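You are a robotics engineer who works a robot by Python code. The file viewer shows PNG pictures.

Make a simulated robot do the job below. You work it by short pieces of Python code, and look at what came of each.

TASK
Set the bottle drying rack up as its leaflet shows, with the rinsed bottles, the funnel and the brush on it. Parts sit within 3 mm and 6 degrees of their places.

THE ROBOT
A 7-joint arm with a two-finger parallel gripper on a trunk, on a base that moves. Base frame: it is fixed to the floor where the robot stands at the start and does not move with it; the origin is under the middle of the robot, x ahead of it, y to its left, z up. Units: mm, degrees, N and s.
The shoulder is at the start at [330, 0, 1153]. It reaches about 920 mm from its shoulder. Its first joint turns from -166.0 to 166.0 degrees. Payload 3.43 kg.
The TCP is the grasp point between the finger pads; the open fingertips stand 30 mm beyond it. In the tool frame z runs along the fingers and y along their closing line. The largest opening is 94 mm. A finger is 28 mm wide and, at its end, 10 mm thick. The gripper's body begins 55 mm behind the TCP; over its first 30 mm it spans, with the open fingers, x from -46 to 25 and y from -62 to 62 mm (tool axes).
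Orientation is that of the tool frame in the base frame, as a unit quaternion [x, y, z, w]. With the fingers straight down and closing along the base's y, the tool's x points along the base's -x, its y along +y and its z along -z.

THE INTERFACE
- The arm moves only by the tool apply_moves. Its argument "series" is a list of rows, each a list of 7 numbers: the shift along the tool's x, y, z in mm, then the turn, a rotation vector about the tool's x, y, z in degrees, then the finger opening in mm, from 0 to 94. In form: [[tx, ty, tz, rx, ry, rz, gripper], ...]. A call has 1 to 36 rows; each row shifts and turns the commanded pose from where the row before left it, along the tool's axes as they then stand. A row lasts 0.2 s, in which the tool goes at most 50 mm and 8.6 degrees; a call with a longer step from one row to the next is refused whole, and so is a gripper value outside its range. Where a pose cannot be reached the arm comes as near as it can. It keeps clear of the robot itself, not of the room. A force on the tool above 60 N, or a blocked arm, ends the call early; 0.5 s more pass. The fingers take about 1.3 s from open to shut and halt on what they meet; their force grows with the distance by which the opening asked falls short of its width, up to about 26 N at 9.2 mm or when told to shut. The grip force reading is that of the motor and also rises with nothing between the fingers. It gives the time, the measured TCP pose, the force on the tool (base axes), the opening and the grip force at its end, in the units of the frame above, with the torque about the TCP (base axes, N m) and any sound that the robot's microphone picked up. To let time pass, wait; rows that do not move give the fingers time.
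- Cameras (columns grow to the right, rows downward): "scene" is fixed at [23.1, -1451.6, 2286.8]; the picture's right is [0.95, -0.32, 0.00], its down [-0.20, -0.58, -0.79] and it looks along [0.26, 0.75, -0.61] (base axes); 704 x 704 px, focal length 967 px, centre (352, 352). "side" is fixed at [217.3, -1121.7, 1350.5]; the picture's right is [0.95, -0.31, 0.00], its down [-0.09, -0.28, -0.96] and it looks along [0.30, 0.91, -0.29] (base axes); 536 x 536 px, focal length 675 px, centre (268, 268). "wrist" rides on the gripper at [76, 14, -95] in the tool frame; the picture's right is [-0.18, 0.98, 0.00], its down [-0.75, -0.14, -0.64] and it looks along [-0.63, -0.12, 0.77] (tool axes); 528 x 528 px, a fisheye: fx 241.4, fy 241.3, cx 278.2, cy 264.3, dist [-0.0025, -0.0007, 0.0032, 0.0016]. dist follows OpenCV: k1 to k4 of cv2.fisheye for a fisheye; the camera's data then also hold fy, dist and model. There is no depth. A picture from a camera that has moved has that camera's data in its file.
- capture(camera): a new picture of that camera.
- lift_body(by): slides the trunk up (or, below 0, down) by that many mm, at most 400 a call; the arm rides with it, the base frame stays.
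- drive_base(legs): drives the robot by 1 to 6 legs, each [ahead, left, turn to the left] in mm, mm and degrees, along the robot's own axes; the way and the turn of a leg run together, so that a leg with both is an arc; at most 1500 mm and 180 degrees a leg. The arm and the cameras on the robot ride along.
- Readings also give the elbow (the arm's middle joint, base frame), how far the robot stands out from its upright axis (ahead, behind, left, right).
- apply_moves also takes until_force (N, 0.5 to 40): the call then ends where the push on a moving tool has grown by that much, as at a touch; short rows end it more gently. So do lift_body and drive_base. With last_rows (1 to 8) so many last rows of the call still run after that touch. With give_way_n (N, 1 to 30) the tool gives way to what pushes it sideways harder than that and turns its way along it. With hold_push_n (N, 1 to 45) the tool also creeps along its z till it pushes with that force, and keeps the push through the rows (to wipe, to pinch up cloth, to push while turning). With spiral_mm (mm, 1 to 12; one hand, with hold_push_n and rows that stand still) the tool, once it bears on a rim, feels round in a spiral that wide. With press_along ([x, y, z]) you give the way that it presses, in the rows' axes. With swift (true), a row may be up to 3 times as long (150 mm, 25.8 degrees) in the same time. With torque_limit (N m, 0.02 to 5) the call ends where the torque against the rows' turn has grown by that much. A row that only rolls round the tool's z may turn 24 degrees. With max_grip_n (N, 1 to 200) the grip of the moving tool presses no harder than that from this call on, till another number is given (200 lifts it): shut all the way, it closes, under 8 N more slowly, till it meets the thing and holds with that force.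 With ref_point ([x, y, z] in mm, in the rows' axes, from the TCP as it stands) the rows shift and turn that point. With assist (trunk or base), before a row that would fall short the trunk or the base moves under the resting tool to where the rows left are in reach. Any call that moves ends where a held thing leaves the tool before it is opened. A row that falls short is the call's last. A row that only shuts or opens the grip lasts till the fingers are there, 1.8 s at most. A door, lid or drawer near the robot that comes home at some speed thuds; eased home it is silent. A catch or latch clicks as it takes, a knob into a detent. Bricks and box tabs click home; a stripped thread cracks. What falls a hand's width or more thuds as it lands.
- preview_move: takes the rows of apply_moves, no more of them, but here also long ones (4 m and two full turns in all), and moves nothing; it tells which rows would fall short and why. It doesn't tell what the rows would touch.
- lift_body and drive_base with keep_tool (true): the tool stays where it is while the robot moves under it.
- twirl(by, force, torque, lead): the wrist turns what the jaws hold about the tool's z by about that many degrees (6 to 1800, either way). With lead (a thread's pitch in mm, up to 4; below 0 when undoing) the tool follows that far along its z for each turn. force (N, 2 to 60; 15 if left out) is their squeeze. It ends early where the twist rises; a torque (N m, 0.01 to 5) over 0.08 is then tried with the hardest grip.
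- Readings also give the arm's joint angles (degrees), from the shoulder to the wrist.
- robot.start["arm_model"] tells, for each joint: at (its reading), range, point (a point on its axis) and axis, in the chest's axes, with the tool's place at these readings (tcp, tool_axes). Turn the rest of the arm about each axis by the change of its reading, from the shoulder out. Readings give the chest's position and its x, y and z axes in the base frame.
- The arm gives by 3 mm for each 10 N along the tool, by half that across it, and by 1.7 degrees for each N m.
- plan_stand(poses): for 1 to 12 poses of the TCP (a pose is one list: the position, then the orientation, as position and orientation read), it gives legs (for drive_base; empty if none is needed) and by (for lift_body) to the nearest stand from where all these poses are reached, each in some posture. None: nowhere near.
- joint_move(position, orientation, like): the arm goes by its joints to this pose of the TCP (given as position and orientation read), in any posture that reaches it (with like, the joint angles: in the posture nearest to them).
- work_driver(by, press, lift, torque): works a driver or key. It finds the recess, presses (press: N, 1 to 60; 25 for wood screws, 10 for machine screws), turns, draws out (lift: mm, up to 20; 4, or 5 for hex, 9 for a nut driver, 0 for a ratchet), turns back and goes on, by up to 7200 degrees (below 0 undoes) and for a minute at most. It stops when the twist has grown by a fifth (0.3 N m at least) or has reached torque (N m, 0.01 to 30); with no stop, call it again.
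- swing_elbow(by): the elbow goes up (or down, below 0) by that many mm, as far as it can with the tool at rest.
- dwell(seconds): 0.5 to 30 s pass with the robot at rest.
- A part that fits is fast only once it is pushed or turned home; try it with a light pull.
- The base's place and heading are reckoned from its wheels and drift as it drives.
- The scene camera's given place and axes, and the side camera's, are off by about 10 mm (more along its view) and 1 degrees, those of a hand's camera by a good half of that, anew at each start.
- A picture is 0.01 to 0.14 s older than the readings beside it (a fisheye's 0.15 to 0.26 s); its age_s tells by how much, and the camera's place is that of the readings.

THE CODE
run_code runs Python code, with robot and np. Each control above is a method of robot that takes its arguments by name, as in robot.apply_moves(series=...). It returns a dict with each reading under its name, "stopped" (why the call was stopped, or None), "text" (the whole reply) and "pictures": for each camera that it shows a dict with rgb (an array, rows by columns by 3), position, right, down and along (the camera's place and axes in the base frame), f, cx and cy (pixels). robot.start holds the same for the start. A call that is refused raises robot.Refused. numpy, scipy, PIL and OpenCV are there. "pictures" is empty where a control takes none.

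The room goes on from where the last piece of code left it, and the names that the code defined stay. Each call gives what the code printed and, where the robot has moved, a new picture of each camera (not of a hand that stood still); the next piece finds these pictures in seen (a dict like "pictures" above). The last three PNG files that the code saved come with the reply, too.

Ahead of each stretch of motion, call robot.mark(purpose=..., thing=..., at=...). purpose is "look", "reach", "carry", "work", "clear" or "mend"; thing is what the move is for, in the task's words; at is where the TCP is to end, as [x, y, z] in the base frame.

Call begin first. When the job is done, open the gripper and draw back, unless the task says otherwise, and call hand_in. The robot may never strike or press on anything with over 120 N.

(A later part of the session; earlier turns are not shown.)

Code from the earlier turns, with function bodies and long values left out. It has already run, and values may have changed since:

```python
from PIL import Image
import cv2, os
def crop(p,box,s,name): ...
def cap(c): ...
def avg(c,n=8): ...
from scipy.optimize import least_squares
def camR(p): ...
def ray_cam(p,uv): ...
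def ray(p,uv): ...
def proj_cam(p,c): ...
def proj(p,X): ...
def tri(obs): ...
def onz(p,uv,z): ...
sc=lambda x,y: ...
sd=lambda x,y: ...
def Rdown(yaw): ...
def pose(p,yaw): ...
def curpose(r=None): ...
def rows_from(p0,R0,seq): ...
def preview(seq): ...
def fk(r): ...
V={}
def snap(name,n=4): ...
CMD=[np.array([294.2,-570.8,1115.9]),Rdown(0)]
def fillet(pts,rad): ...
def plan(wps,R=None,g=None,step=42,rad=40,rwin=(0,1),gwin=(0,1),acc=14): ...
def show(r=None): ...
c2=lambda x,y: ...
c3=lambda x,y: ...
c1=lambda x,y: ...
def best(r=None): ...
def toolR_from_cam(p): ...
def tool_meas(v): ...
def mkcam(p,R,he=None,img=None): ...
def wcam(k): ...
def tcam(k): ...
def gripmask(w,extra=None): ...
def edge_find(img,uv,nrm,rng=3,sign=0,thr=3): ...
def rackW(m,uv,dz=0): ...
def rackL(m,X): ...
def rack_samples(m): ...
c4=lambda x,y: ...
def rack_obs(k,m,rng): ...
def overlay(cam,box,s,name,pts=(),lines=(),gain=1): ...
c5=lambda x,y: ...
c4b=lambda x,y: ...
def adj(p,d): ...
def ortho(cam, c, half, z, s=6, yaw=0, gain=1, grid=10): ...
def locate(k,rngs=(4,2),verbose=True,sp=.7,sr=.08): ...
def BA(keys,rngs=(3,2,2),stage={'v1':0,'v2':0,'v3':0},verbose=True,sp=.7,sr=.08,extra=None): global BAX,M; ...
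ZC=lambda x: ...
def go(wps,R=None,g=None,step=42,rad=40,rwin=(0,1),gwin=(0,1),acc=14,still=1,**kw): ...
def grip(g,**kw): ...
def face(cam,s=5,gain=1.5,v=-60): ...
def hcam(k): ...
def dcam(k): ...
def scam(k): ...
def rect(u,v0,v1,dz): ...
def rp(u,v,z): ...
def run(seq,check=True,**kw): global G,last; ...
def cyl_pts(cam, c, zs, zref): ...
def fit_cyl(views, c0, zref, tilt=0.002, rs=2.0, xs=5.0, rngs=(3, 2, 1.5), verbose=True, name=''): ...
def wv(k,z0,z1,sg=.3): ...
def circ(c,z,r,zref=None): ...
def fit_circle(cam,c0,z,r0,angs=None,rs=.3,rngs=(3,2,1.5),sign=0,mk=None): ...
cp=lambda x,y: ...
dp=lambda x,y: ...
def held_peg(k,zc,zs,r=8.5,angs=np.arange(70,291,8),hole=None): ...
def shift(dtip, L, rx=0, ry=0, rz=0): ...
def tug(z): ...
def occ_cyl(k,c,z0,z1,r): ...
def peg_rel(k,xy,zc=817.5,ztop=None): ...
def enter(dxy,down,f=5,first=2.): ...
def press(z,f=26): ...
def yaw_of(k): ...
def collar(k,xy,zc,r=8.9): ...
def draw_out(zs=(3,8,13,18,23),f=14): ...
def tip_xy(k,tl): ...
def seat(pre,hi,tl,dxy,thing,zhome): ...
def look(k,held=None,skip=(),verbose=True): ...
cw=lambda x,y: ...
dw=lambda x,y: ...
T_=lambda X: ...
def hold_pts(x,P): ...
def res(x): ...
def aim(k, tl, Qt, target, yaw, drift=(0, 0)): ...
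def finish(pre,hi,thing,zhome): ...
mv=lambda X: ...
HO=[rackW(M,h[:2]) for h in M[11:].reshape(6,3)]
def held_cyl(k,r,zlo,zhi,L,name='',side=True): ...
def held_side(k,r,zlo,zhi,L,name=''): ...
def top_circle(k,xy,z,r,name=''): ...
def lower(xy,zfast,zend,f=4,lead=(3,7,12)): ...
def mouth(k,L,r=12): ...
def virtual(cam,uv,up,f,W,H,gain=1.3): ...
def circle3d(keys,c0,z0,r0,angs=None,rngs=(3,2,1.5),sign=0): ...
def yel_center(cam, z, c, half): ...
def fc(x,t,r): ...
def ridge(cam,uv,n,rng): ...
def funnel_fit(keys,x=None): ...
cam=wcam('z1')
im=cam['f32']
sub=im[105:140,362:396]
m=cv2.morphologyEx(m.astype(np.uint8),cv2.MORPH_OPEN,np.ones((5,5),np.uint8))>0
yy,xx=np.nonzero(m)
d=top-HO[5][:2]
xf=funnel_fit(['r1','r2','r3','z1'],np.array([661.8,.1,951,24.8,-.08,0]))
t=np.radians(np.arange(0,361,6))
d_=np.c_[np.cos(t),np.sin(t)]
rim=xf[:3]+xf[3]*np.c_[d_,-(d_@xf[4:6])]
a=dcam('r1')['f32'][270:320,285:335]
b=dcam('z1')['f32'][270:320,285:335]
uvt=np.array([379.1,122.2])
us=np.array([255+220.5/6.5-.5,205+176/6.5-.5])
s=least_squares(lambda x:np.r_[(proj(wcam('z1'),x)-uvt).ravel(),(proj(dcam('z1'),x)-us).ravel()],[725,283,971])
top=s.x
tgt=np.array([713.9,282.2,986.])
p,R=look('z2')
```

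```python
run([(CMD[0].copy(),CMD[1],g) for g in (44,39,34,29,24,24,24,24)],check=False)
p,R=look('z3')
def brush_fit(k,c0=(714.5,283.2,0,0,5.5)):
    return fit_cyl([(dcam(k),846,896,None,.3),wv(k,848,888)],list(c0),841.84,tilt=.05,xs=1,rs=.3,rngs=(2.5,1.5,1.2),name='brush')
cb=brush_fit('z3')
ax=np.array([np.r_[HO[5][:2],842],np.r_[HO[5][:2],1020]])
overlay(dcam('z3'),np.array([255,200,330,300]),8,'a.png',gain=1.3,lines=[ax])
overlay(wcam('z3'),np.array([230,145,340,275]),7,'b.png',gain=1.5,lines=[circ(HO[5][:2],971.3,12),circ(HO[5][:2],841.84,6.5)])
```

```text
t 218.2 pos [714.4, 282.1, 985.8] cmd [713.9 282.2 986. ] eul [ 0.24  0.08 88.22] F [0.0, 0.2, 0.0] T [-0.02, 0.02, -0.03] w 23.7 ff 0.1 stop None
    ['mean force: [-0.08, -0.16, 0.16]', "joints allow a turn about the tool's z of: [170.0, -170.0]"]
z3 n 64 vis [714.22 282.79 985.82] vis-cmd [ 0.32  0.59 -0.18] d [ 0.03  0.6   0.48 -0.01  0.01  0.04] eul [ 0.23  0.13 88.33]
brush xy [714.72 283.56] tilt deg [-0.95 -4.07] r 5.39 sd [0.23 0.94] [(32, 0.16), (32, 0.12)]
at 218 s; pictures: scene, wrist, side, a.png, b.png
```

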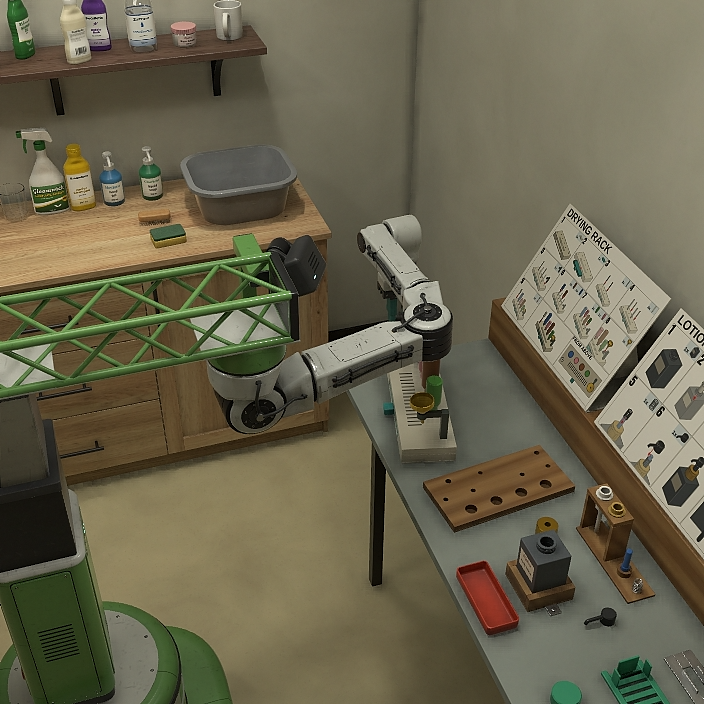

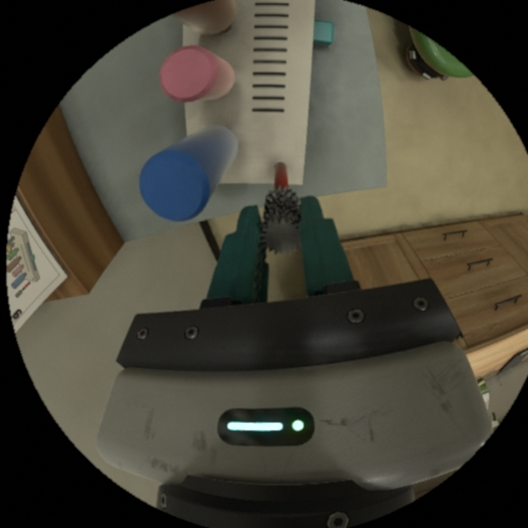

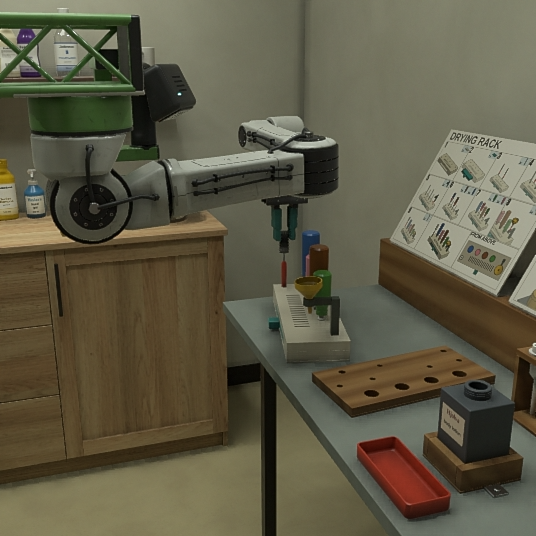

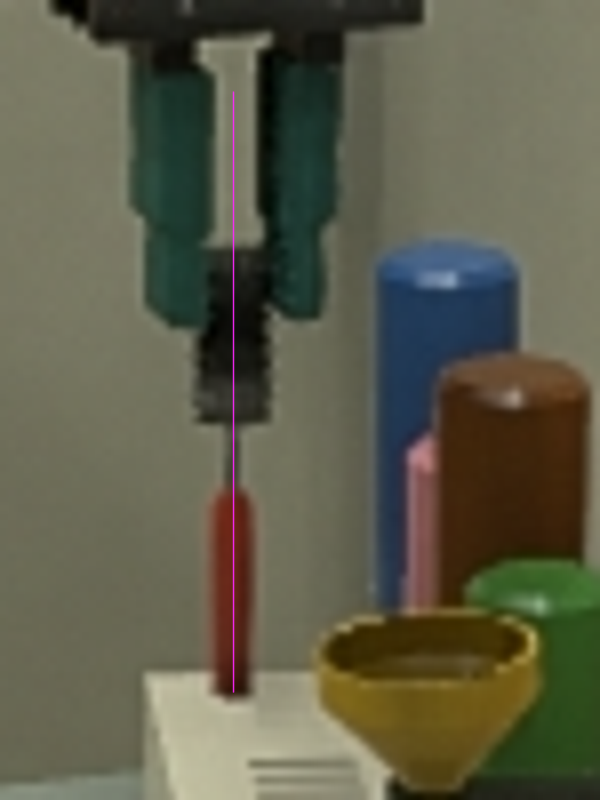

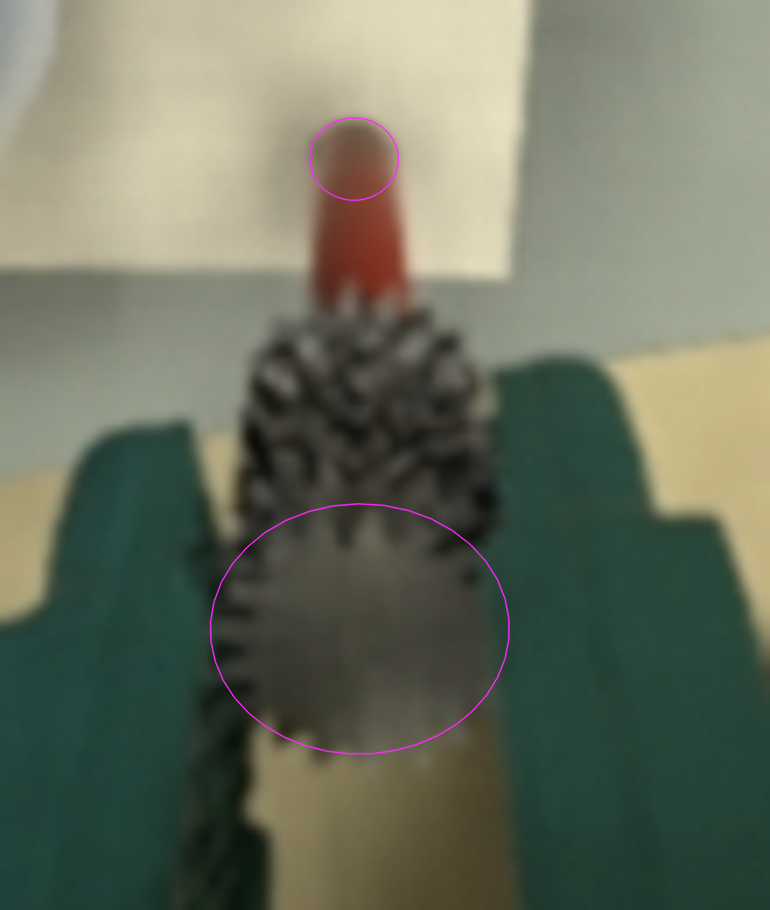

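```python
robot.mark(purpose='clear',thing='brush',at=[660,250,1110])
grip(50)
p,R=look('z4')
overlay(dcam('z4'),np.array([255,200,330,300]),8,'a.png',gain=1.3,lines=[ax])
overlay(wcam('z4'),np.array([230,145,340,275]),7,'b.png',gain=1.5,lines=[circ(HO[5][:2],971.3,12),circ(HO[5][:2],841.84,6.5)])
```

```text
t 219.2 pos [714.6, 282.2, 985.3] cmd [713.9 282.2 986. ] eul [ 0.24  0.08 88.22] F [-1.0, 0.7, -0.2] T [0.01, 0.03, 0.01] w 49.9 ff 0.1 stop None
    ['mean force: [-0.17, 0.14, 0.16]', "joints allow a turn about the tool's z of: [170.0, -170.0]"]
z4 n 65 vis [714.46 282.86 985.35] vis-cmd [ 0.56  0.66 -0.65] d [-0.05  0.63  0.37 -0.02  0.01  0.03] eul [ 0.24  0.13 88.32]
at 219 s; pictures: scene, wrist, side, a.png, b.png
```

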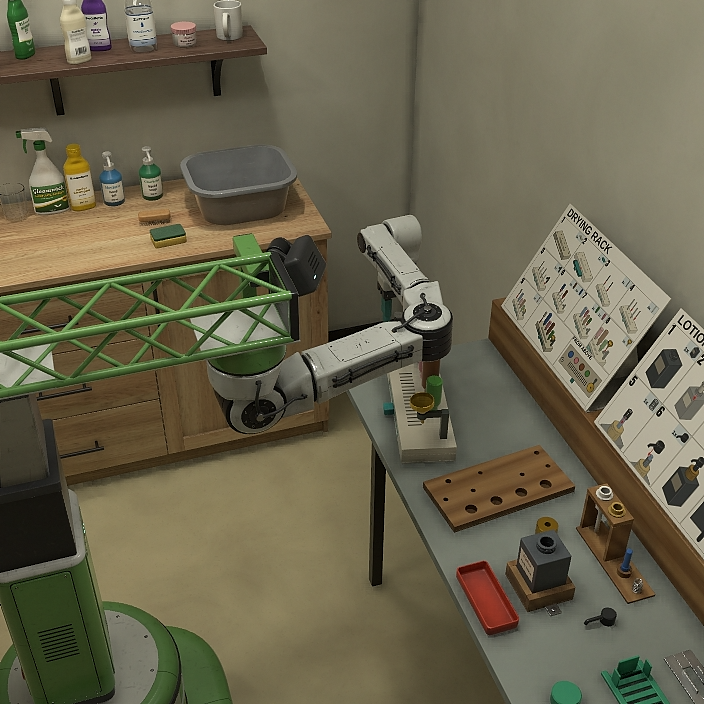

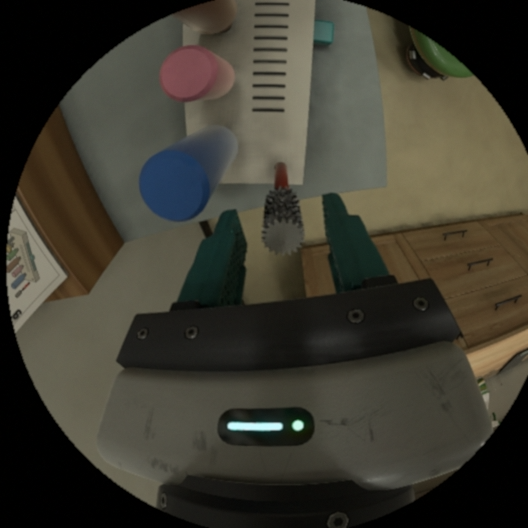

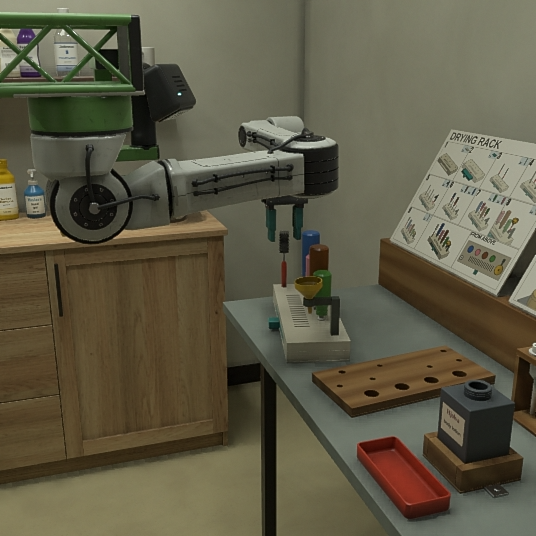

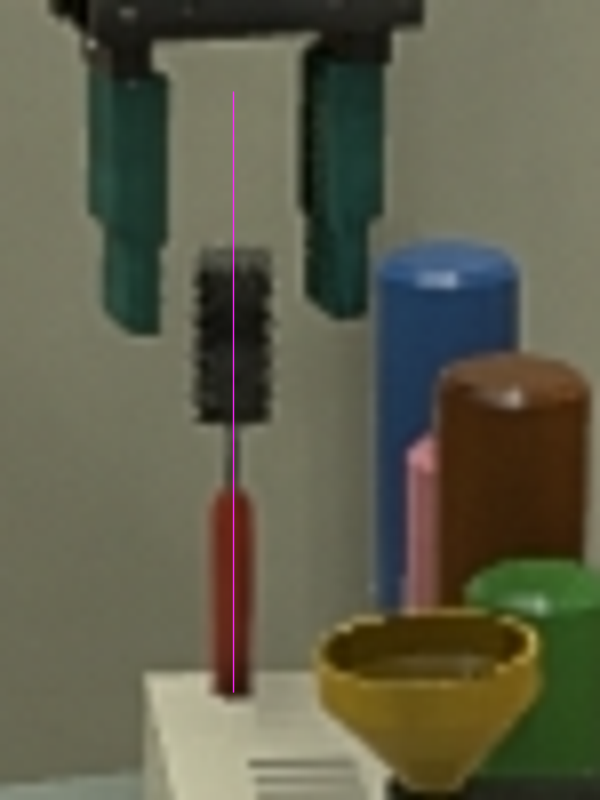

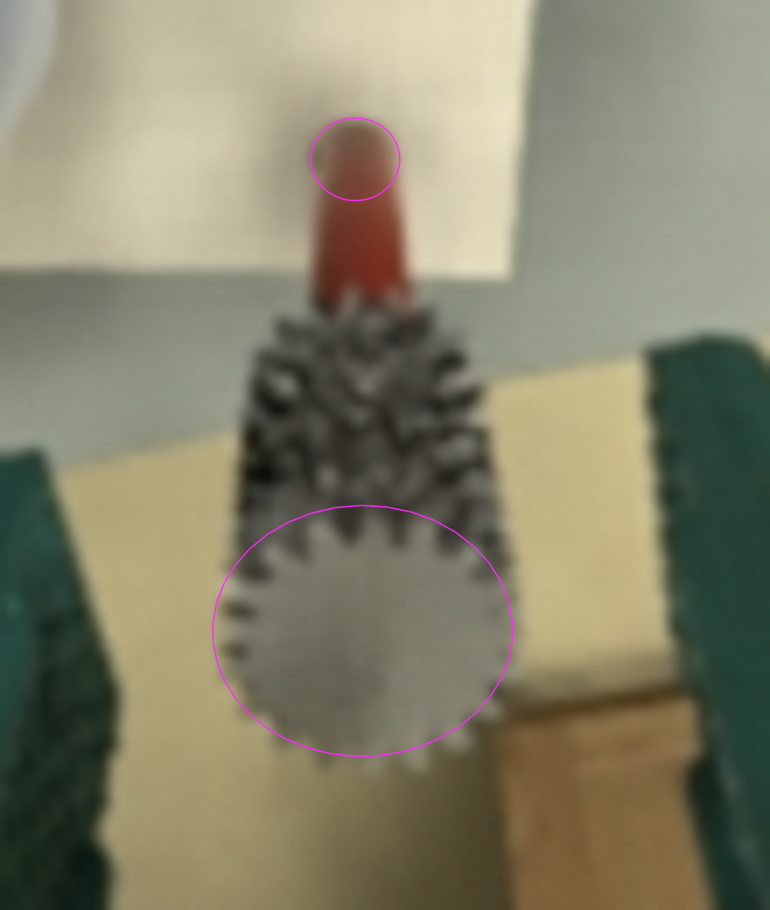

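```python
p0=CMD[0].copy()
go([[p0[0],p0[1],1060],[660,250,1110]],rad=30,acc=10)
p,R=look('z5')
overlay(dcam('z5'),np.array([255,205,365,370]),6.5,'a.png',gain=1.3,lines=[ax])
overlay(wcam('z5'),np.array([130,0,360,220]),4.5,'b.png',gain=1.4,lines=[circ(HO[5][:2],971.3,12),rim]+[circ(HO[i][:2],z,r_) for i,z,r_ in ((0,975,20),(1,940,18),(2,975,20),(3,940,18))])
s0=robot.start['pictures']['scene']['rgb']; s1=np.clip(scam('z5')['f32'],0,255).astype(np.uint8)
Image.fromarray(np.hstack([s0[300:,330:],s1[300:,330:]])).resize((1346,727),Image.BICUBIC).save('c.png')
```

```text
t 221.2 pos [658.2, 249.4, 1113.3] cmd [ 660.  250. 1110.] eul [ 0.24  0.08 88.22] F [0.5, -0.5, 0.5] T [0.02, 0.0, 0.0] w 49.9 ff 0.0 stop None
    ["joints allow a turn about the tool's z of: [150.0, -190.0]"]
z5 n 98 vis [ 661.2   250.52 1112.24] vis-cmd [1.2  0.52 2.24] d [ 1.86  0.48 -0.1  -0.   -0.01  0.1 ] eul [ 0.19  0.09 88.32]
at 221 s; pictures: scene, wrist, side, a.png, b.png, c.png
```

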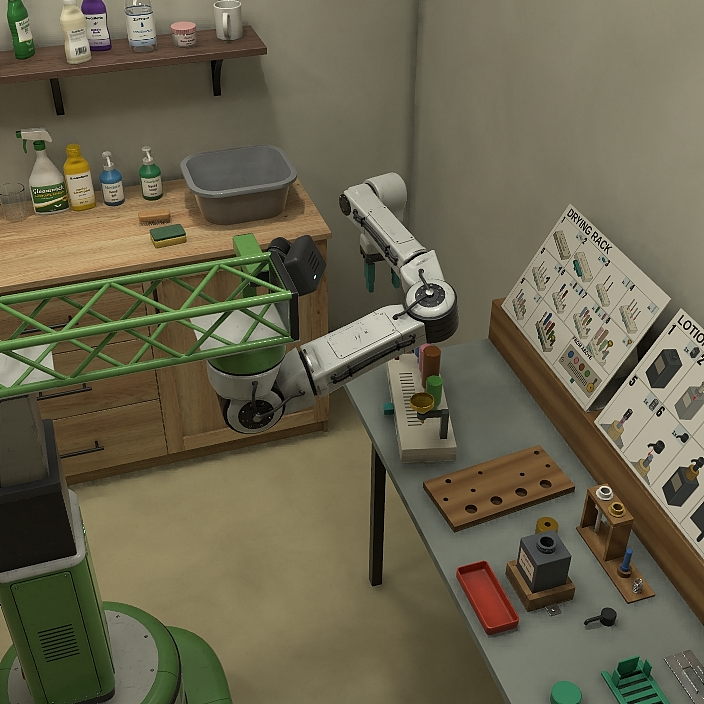

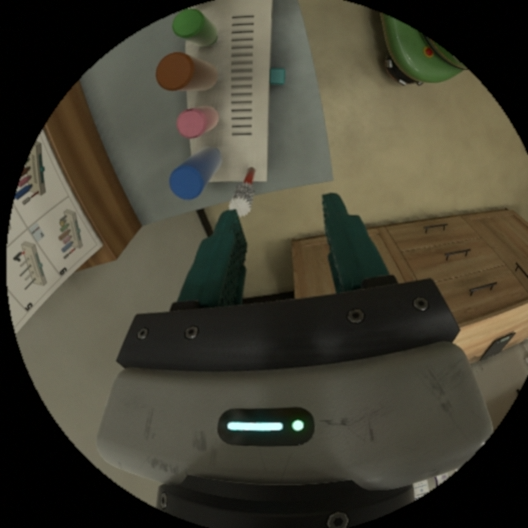

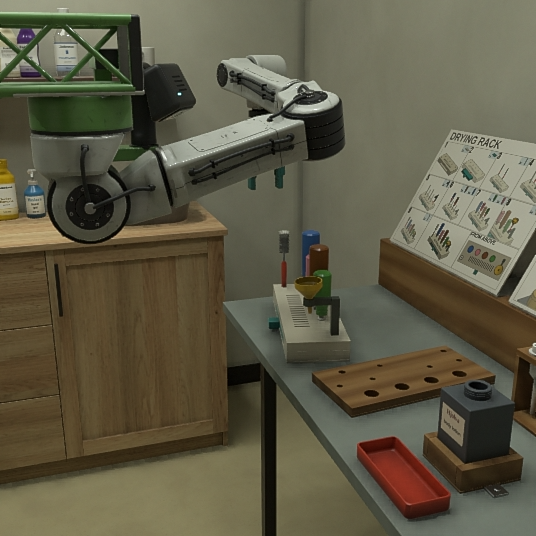

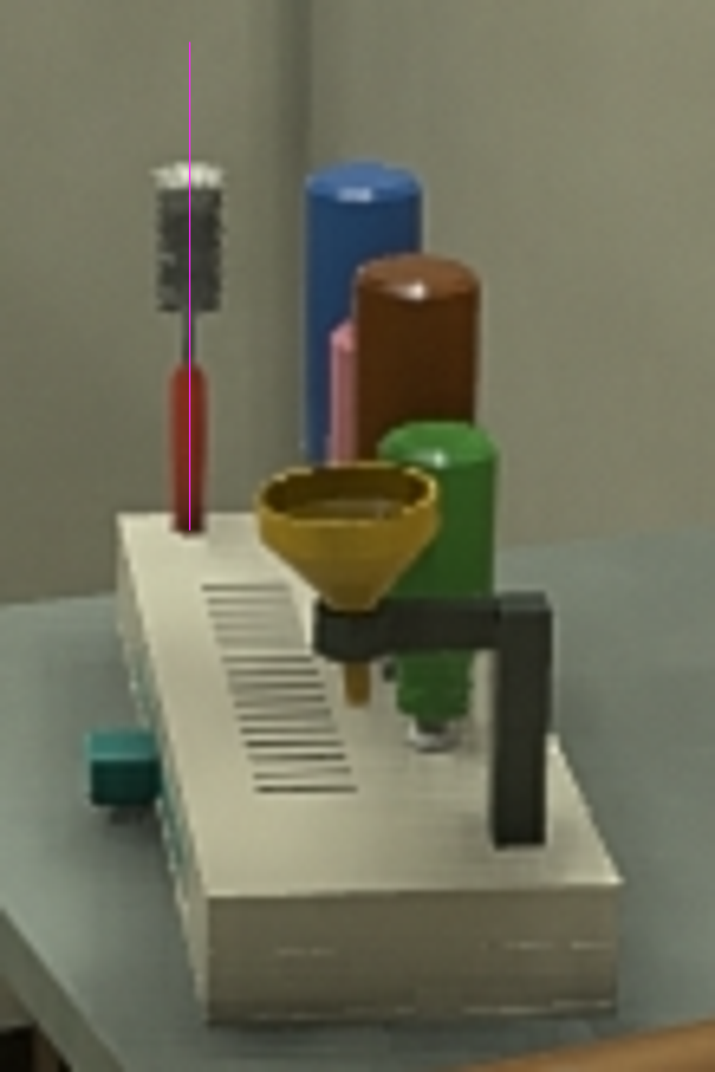

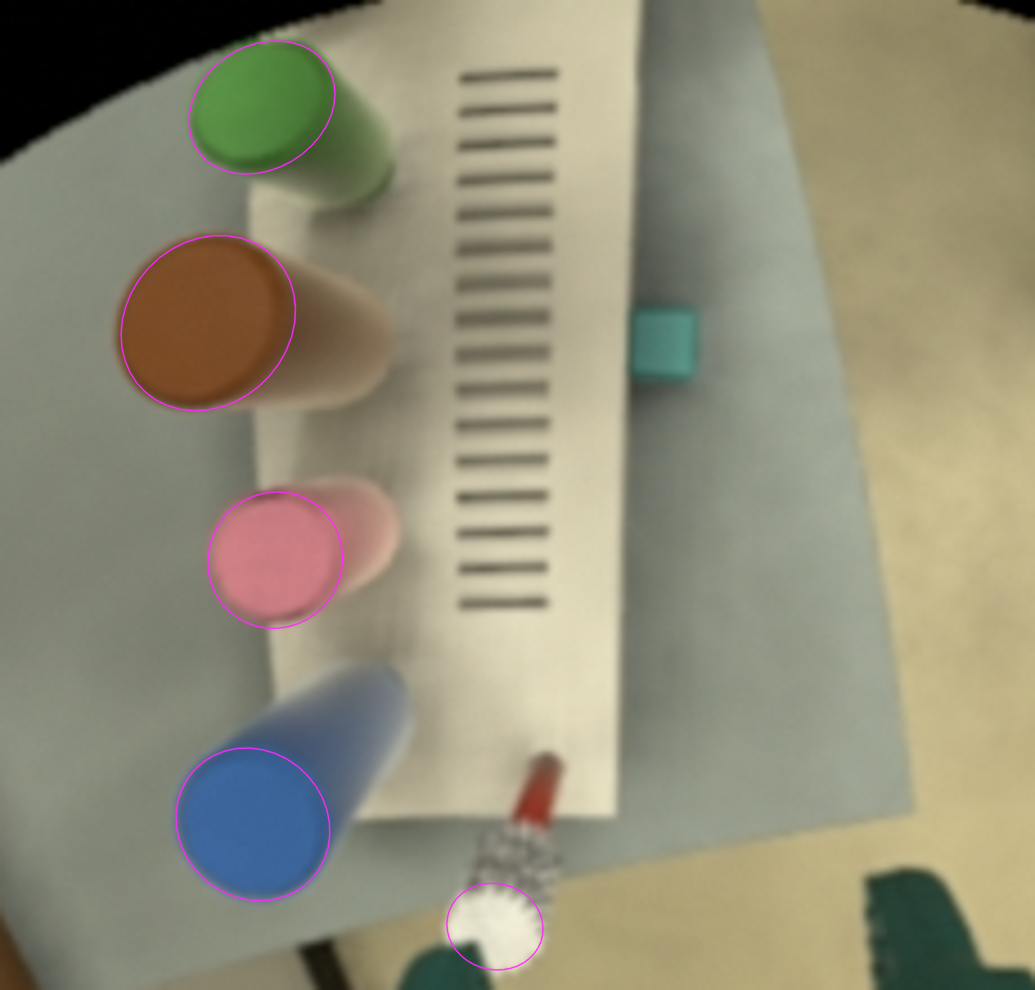

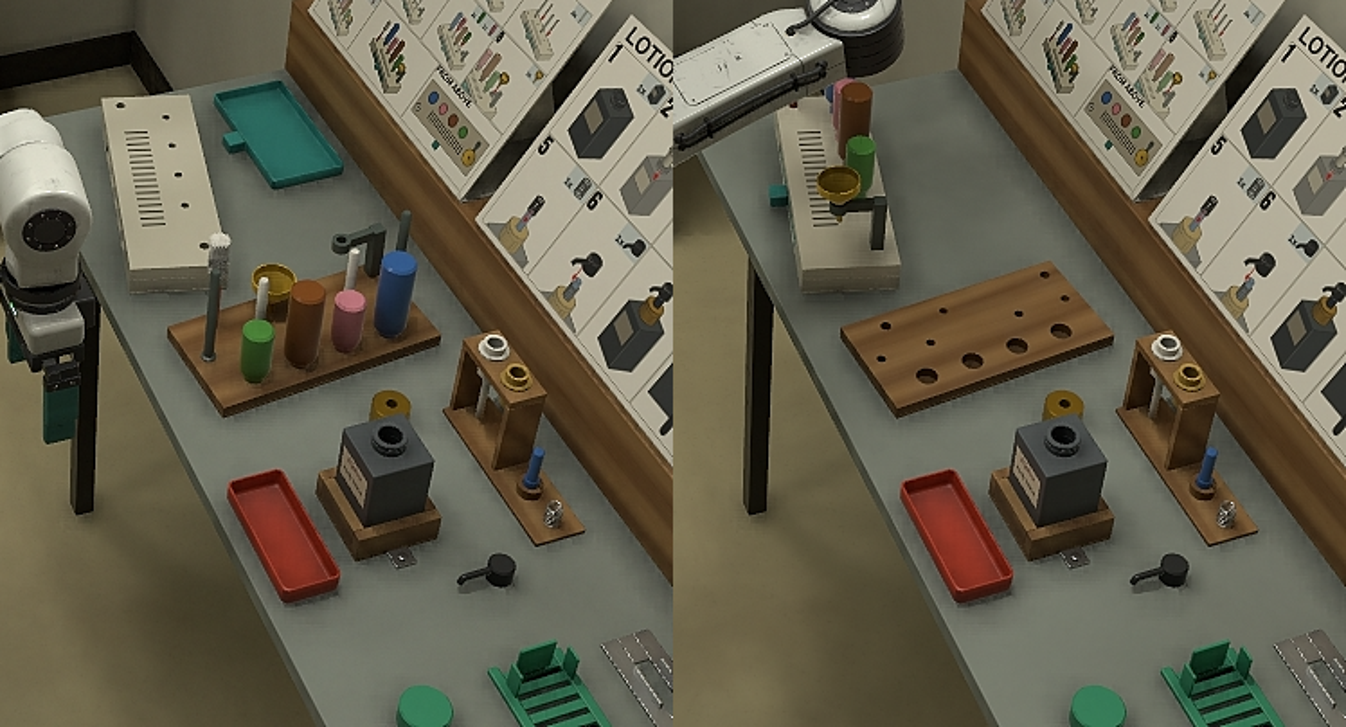

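Request:
hand_in()

```text
Handed in.
```

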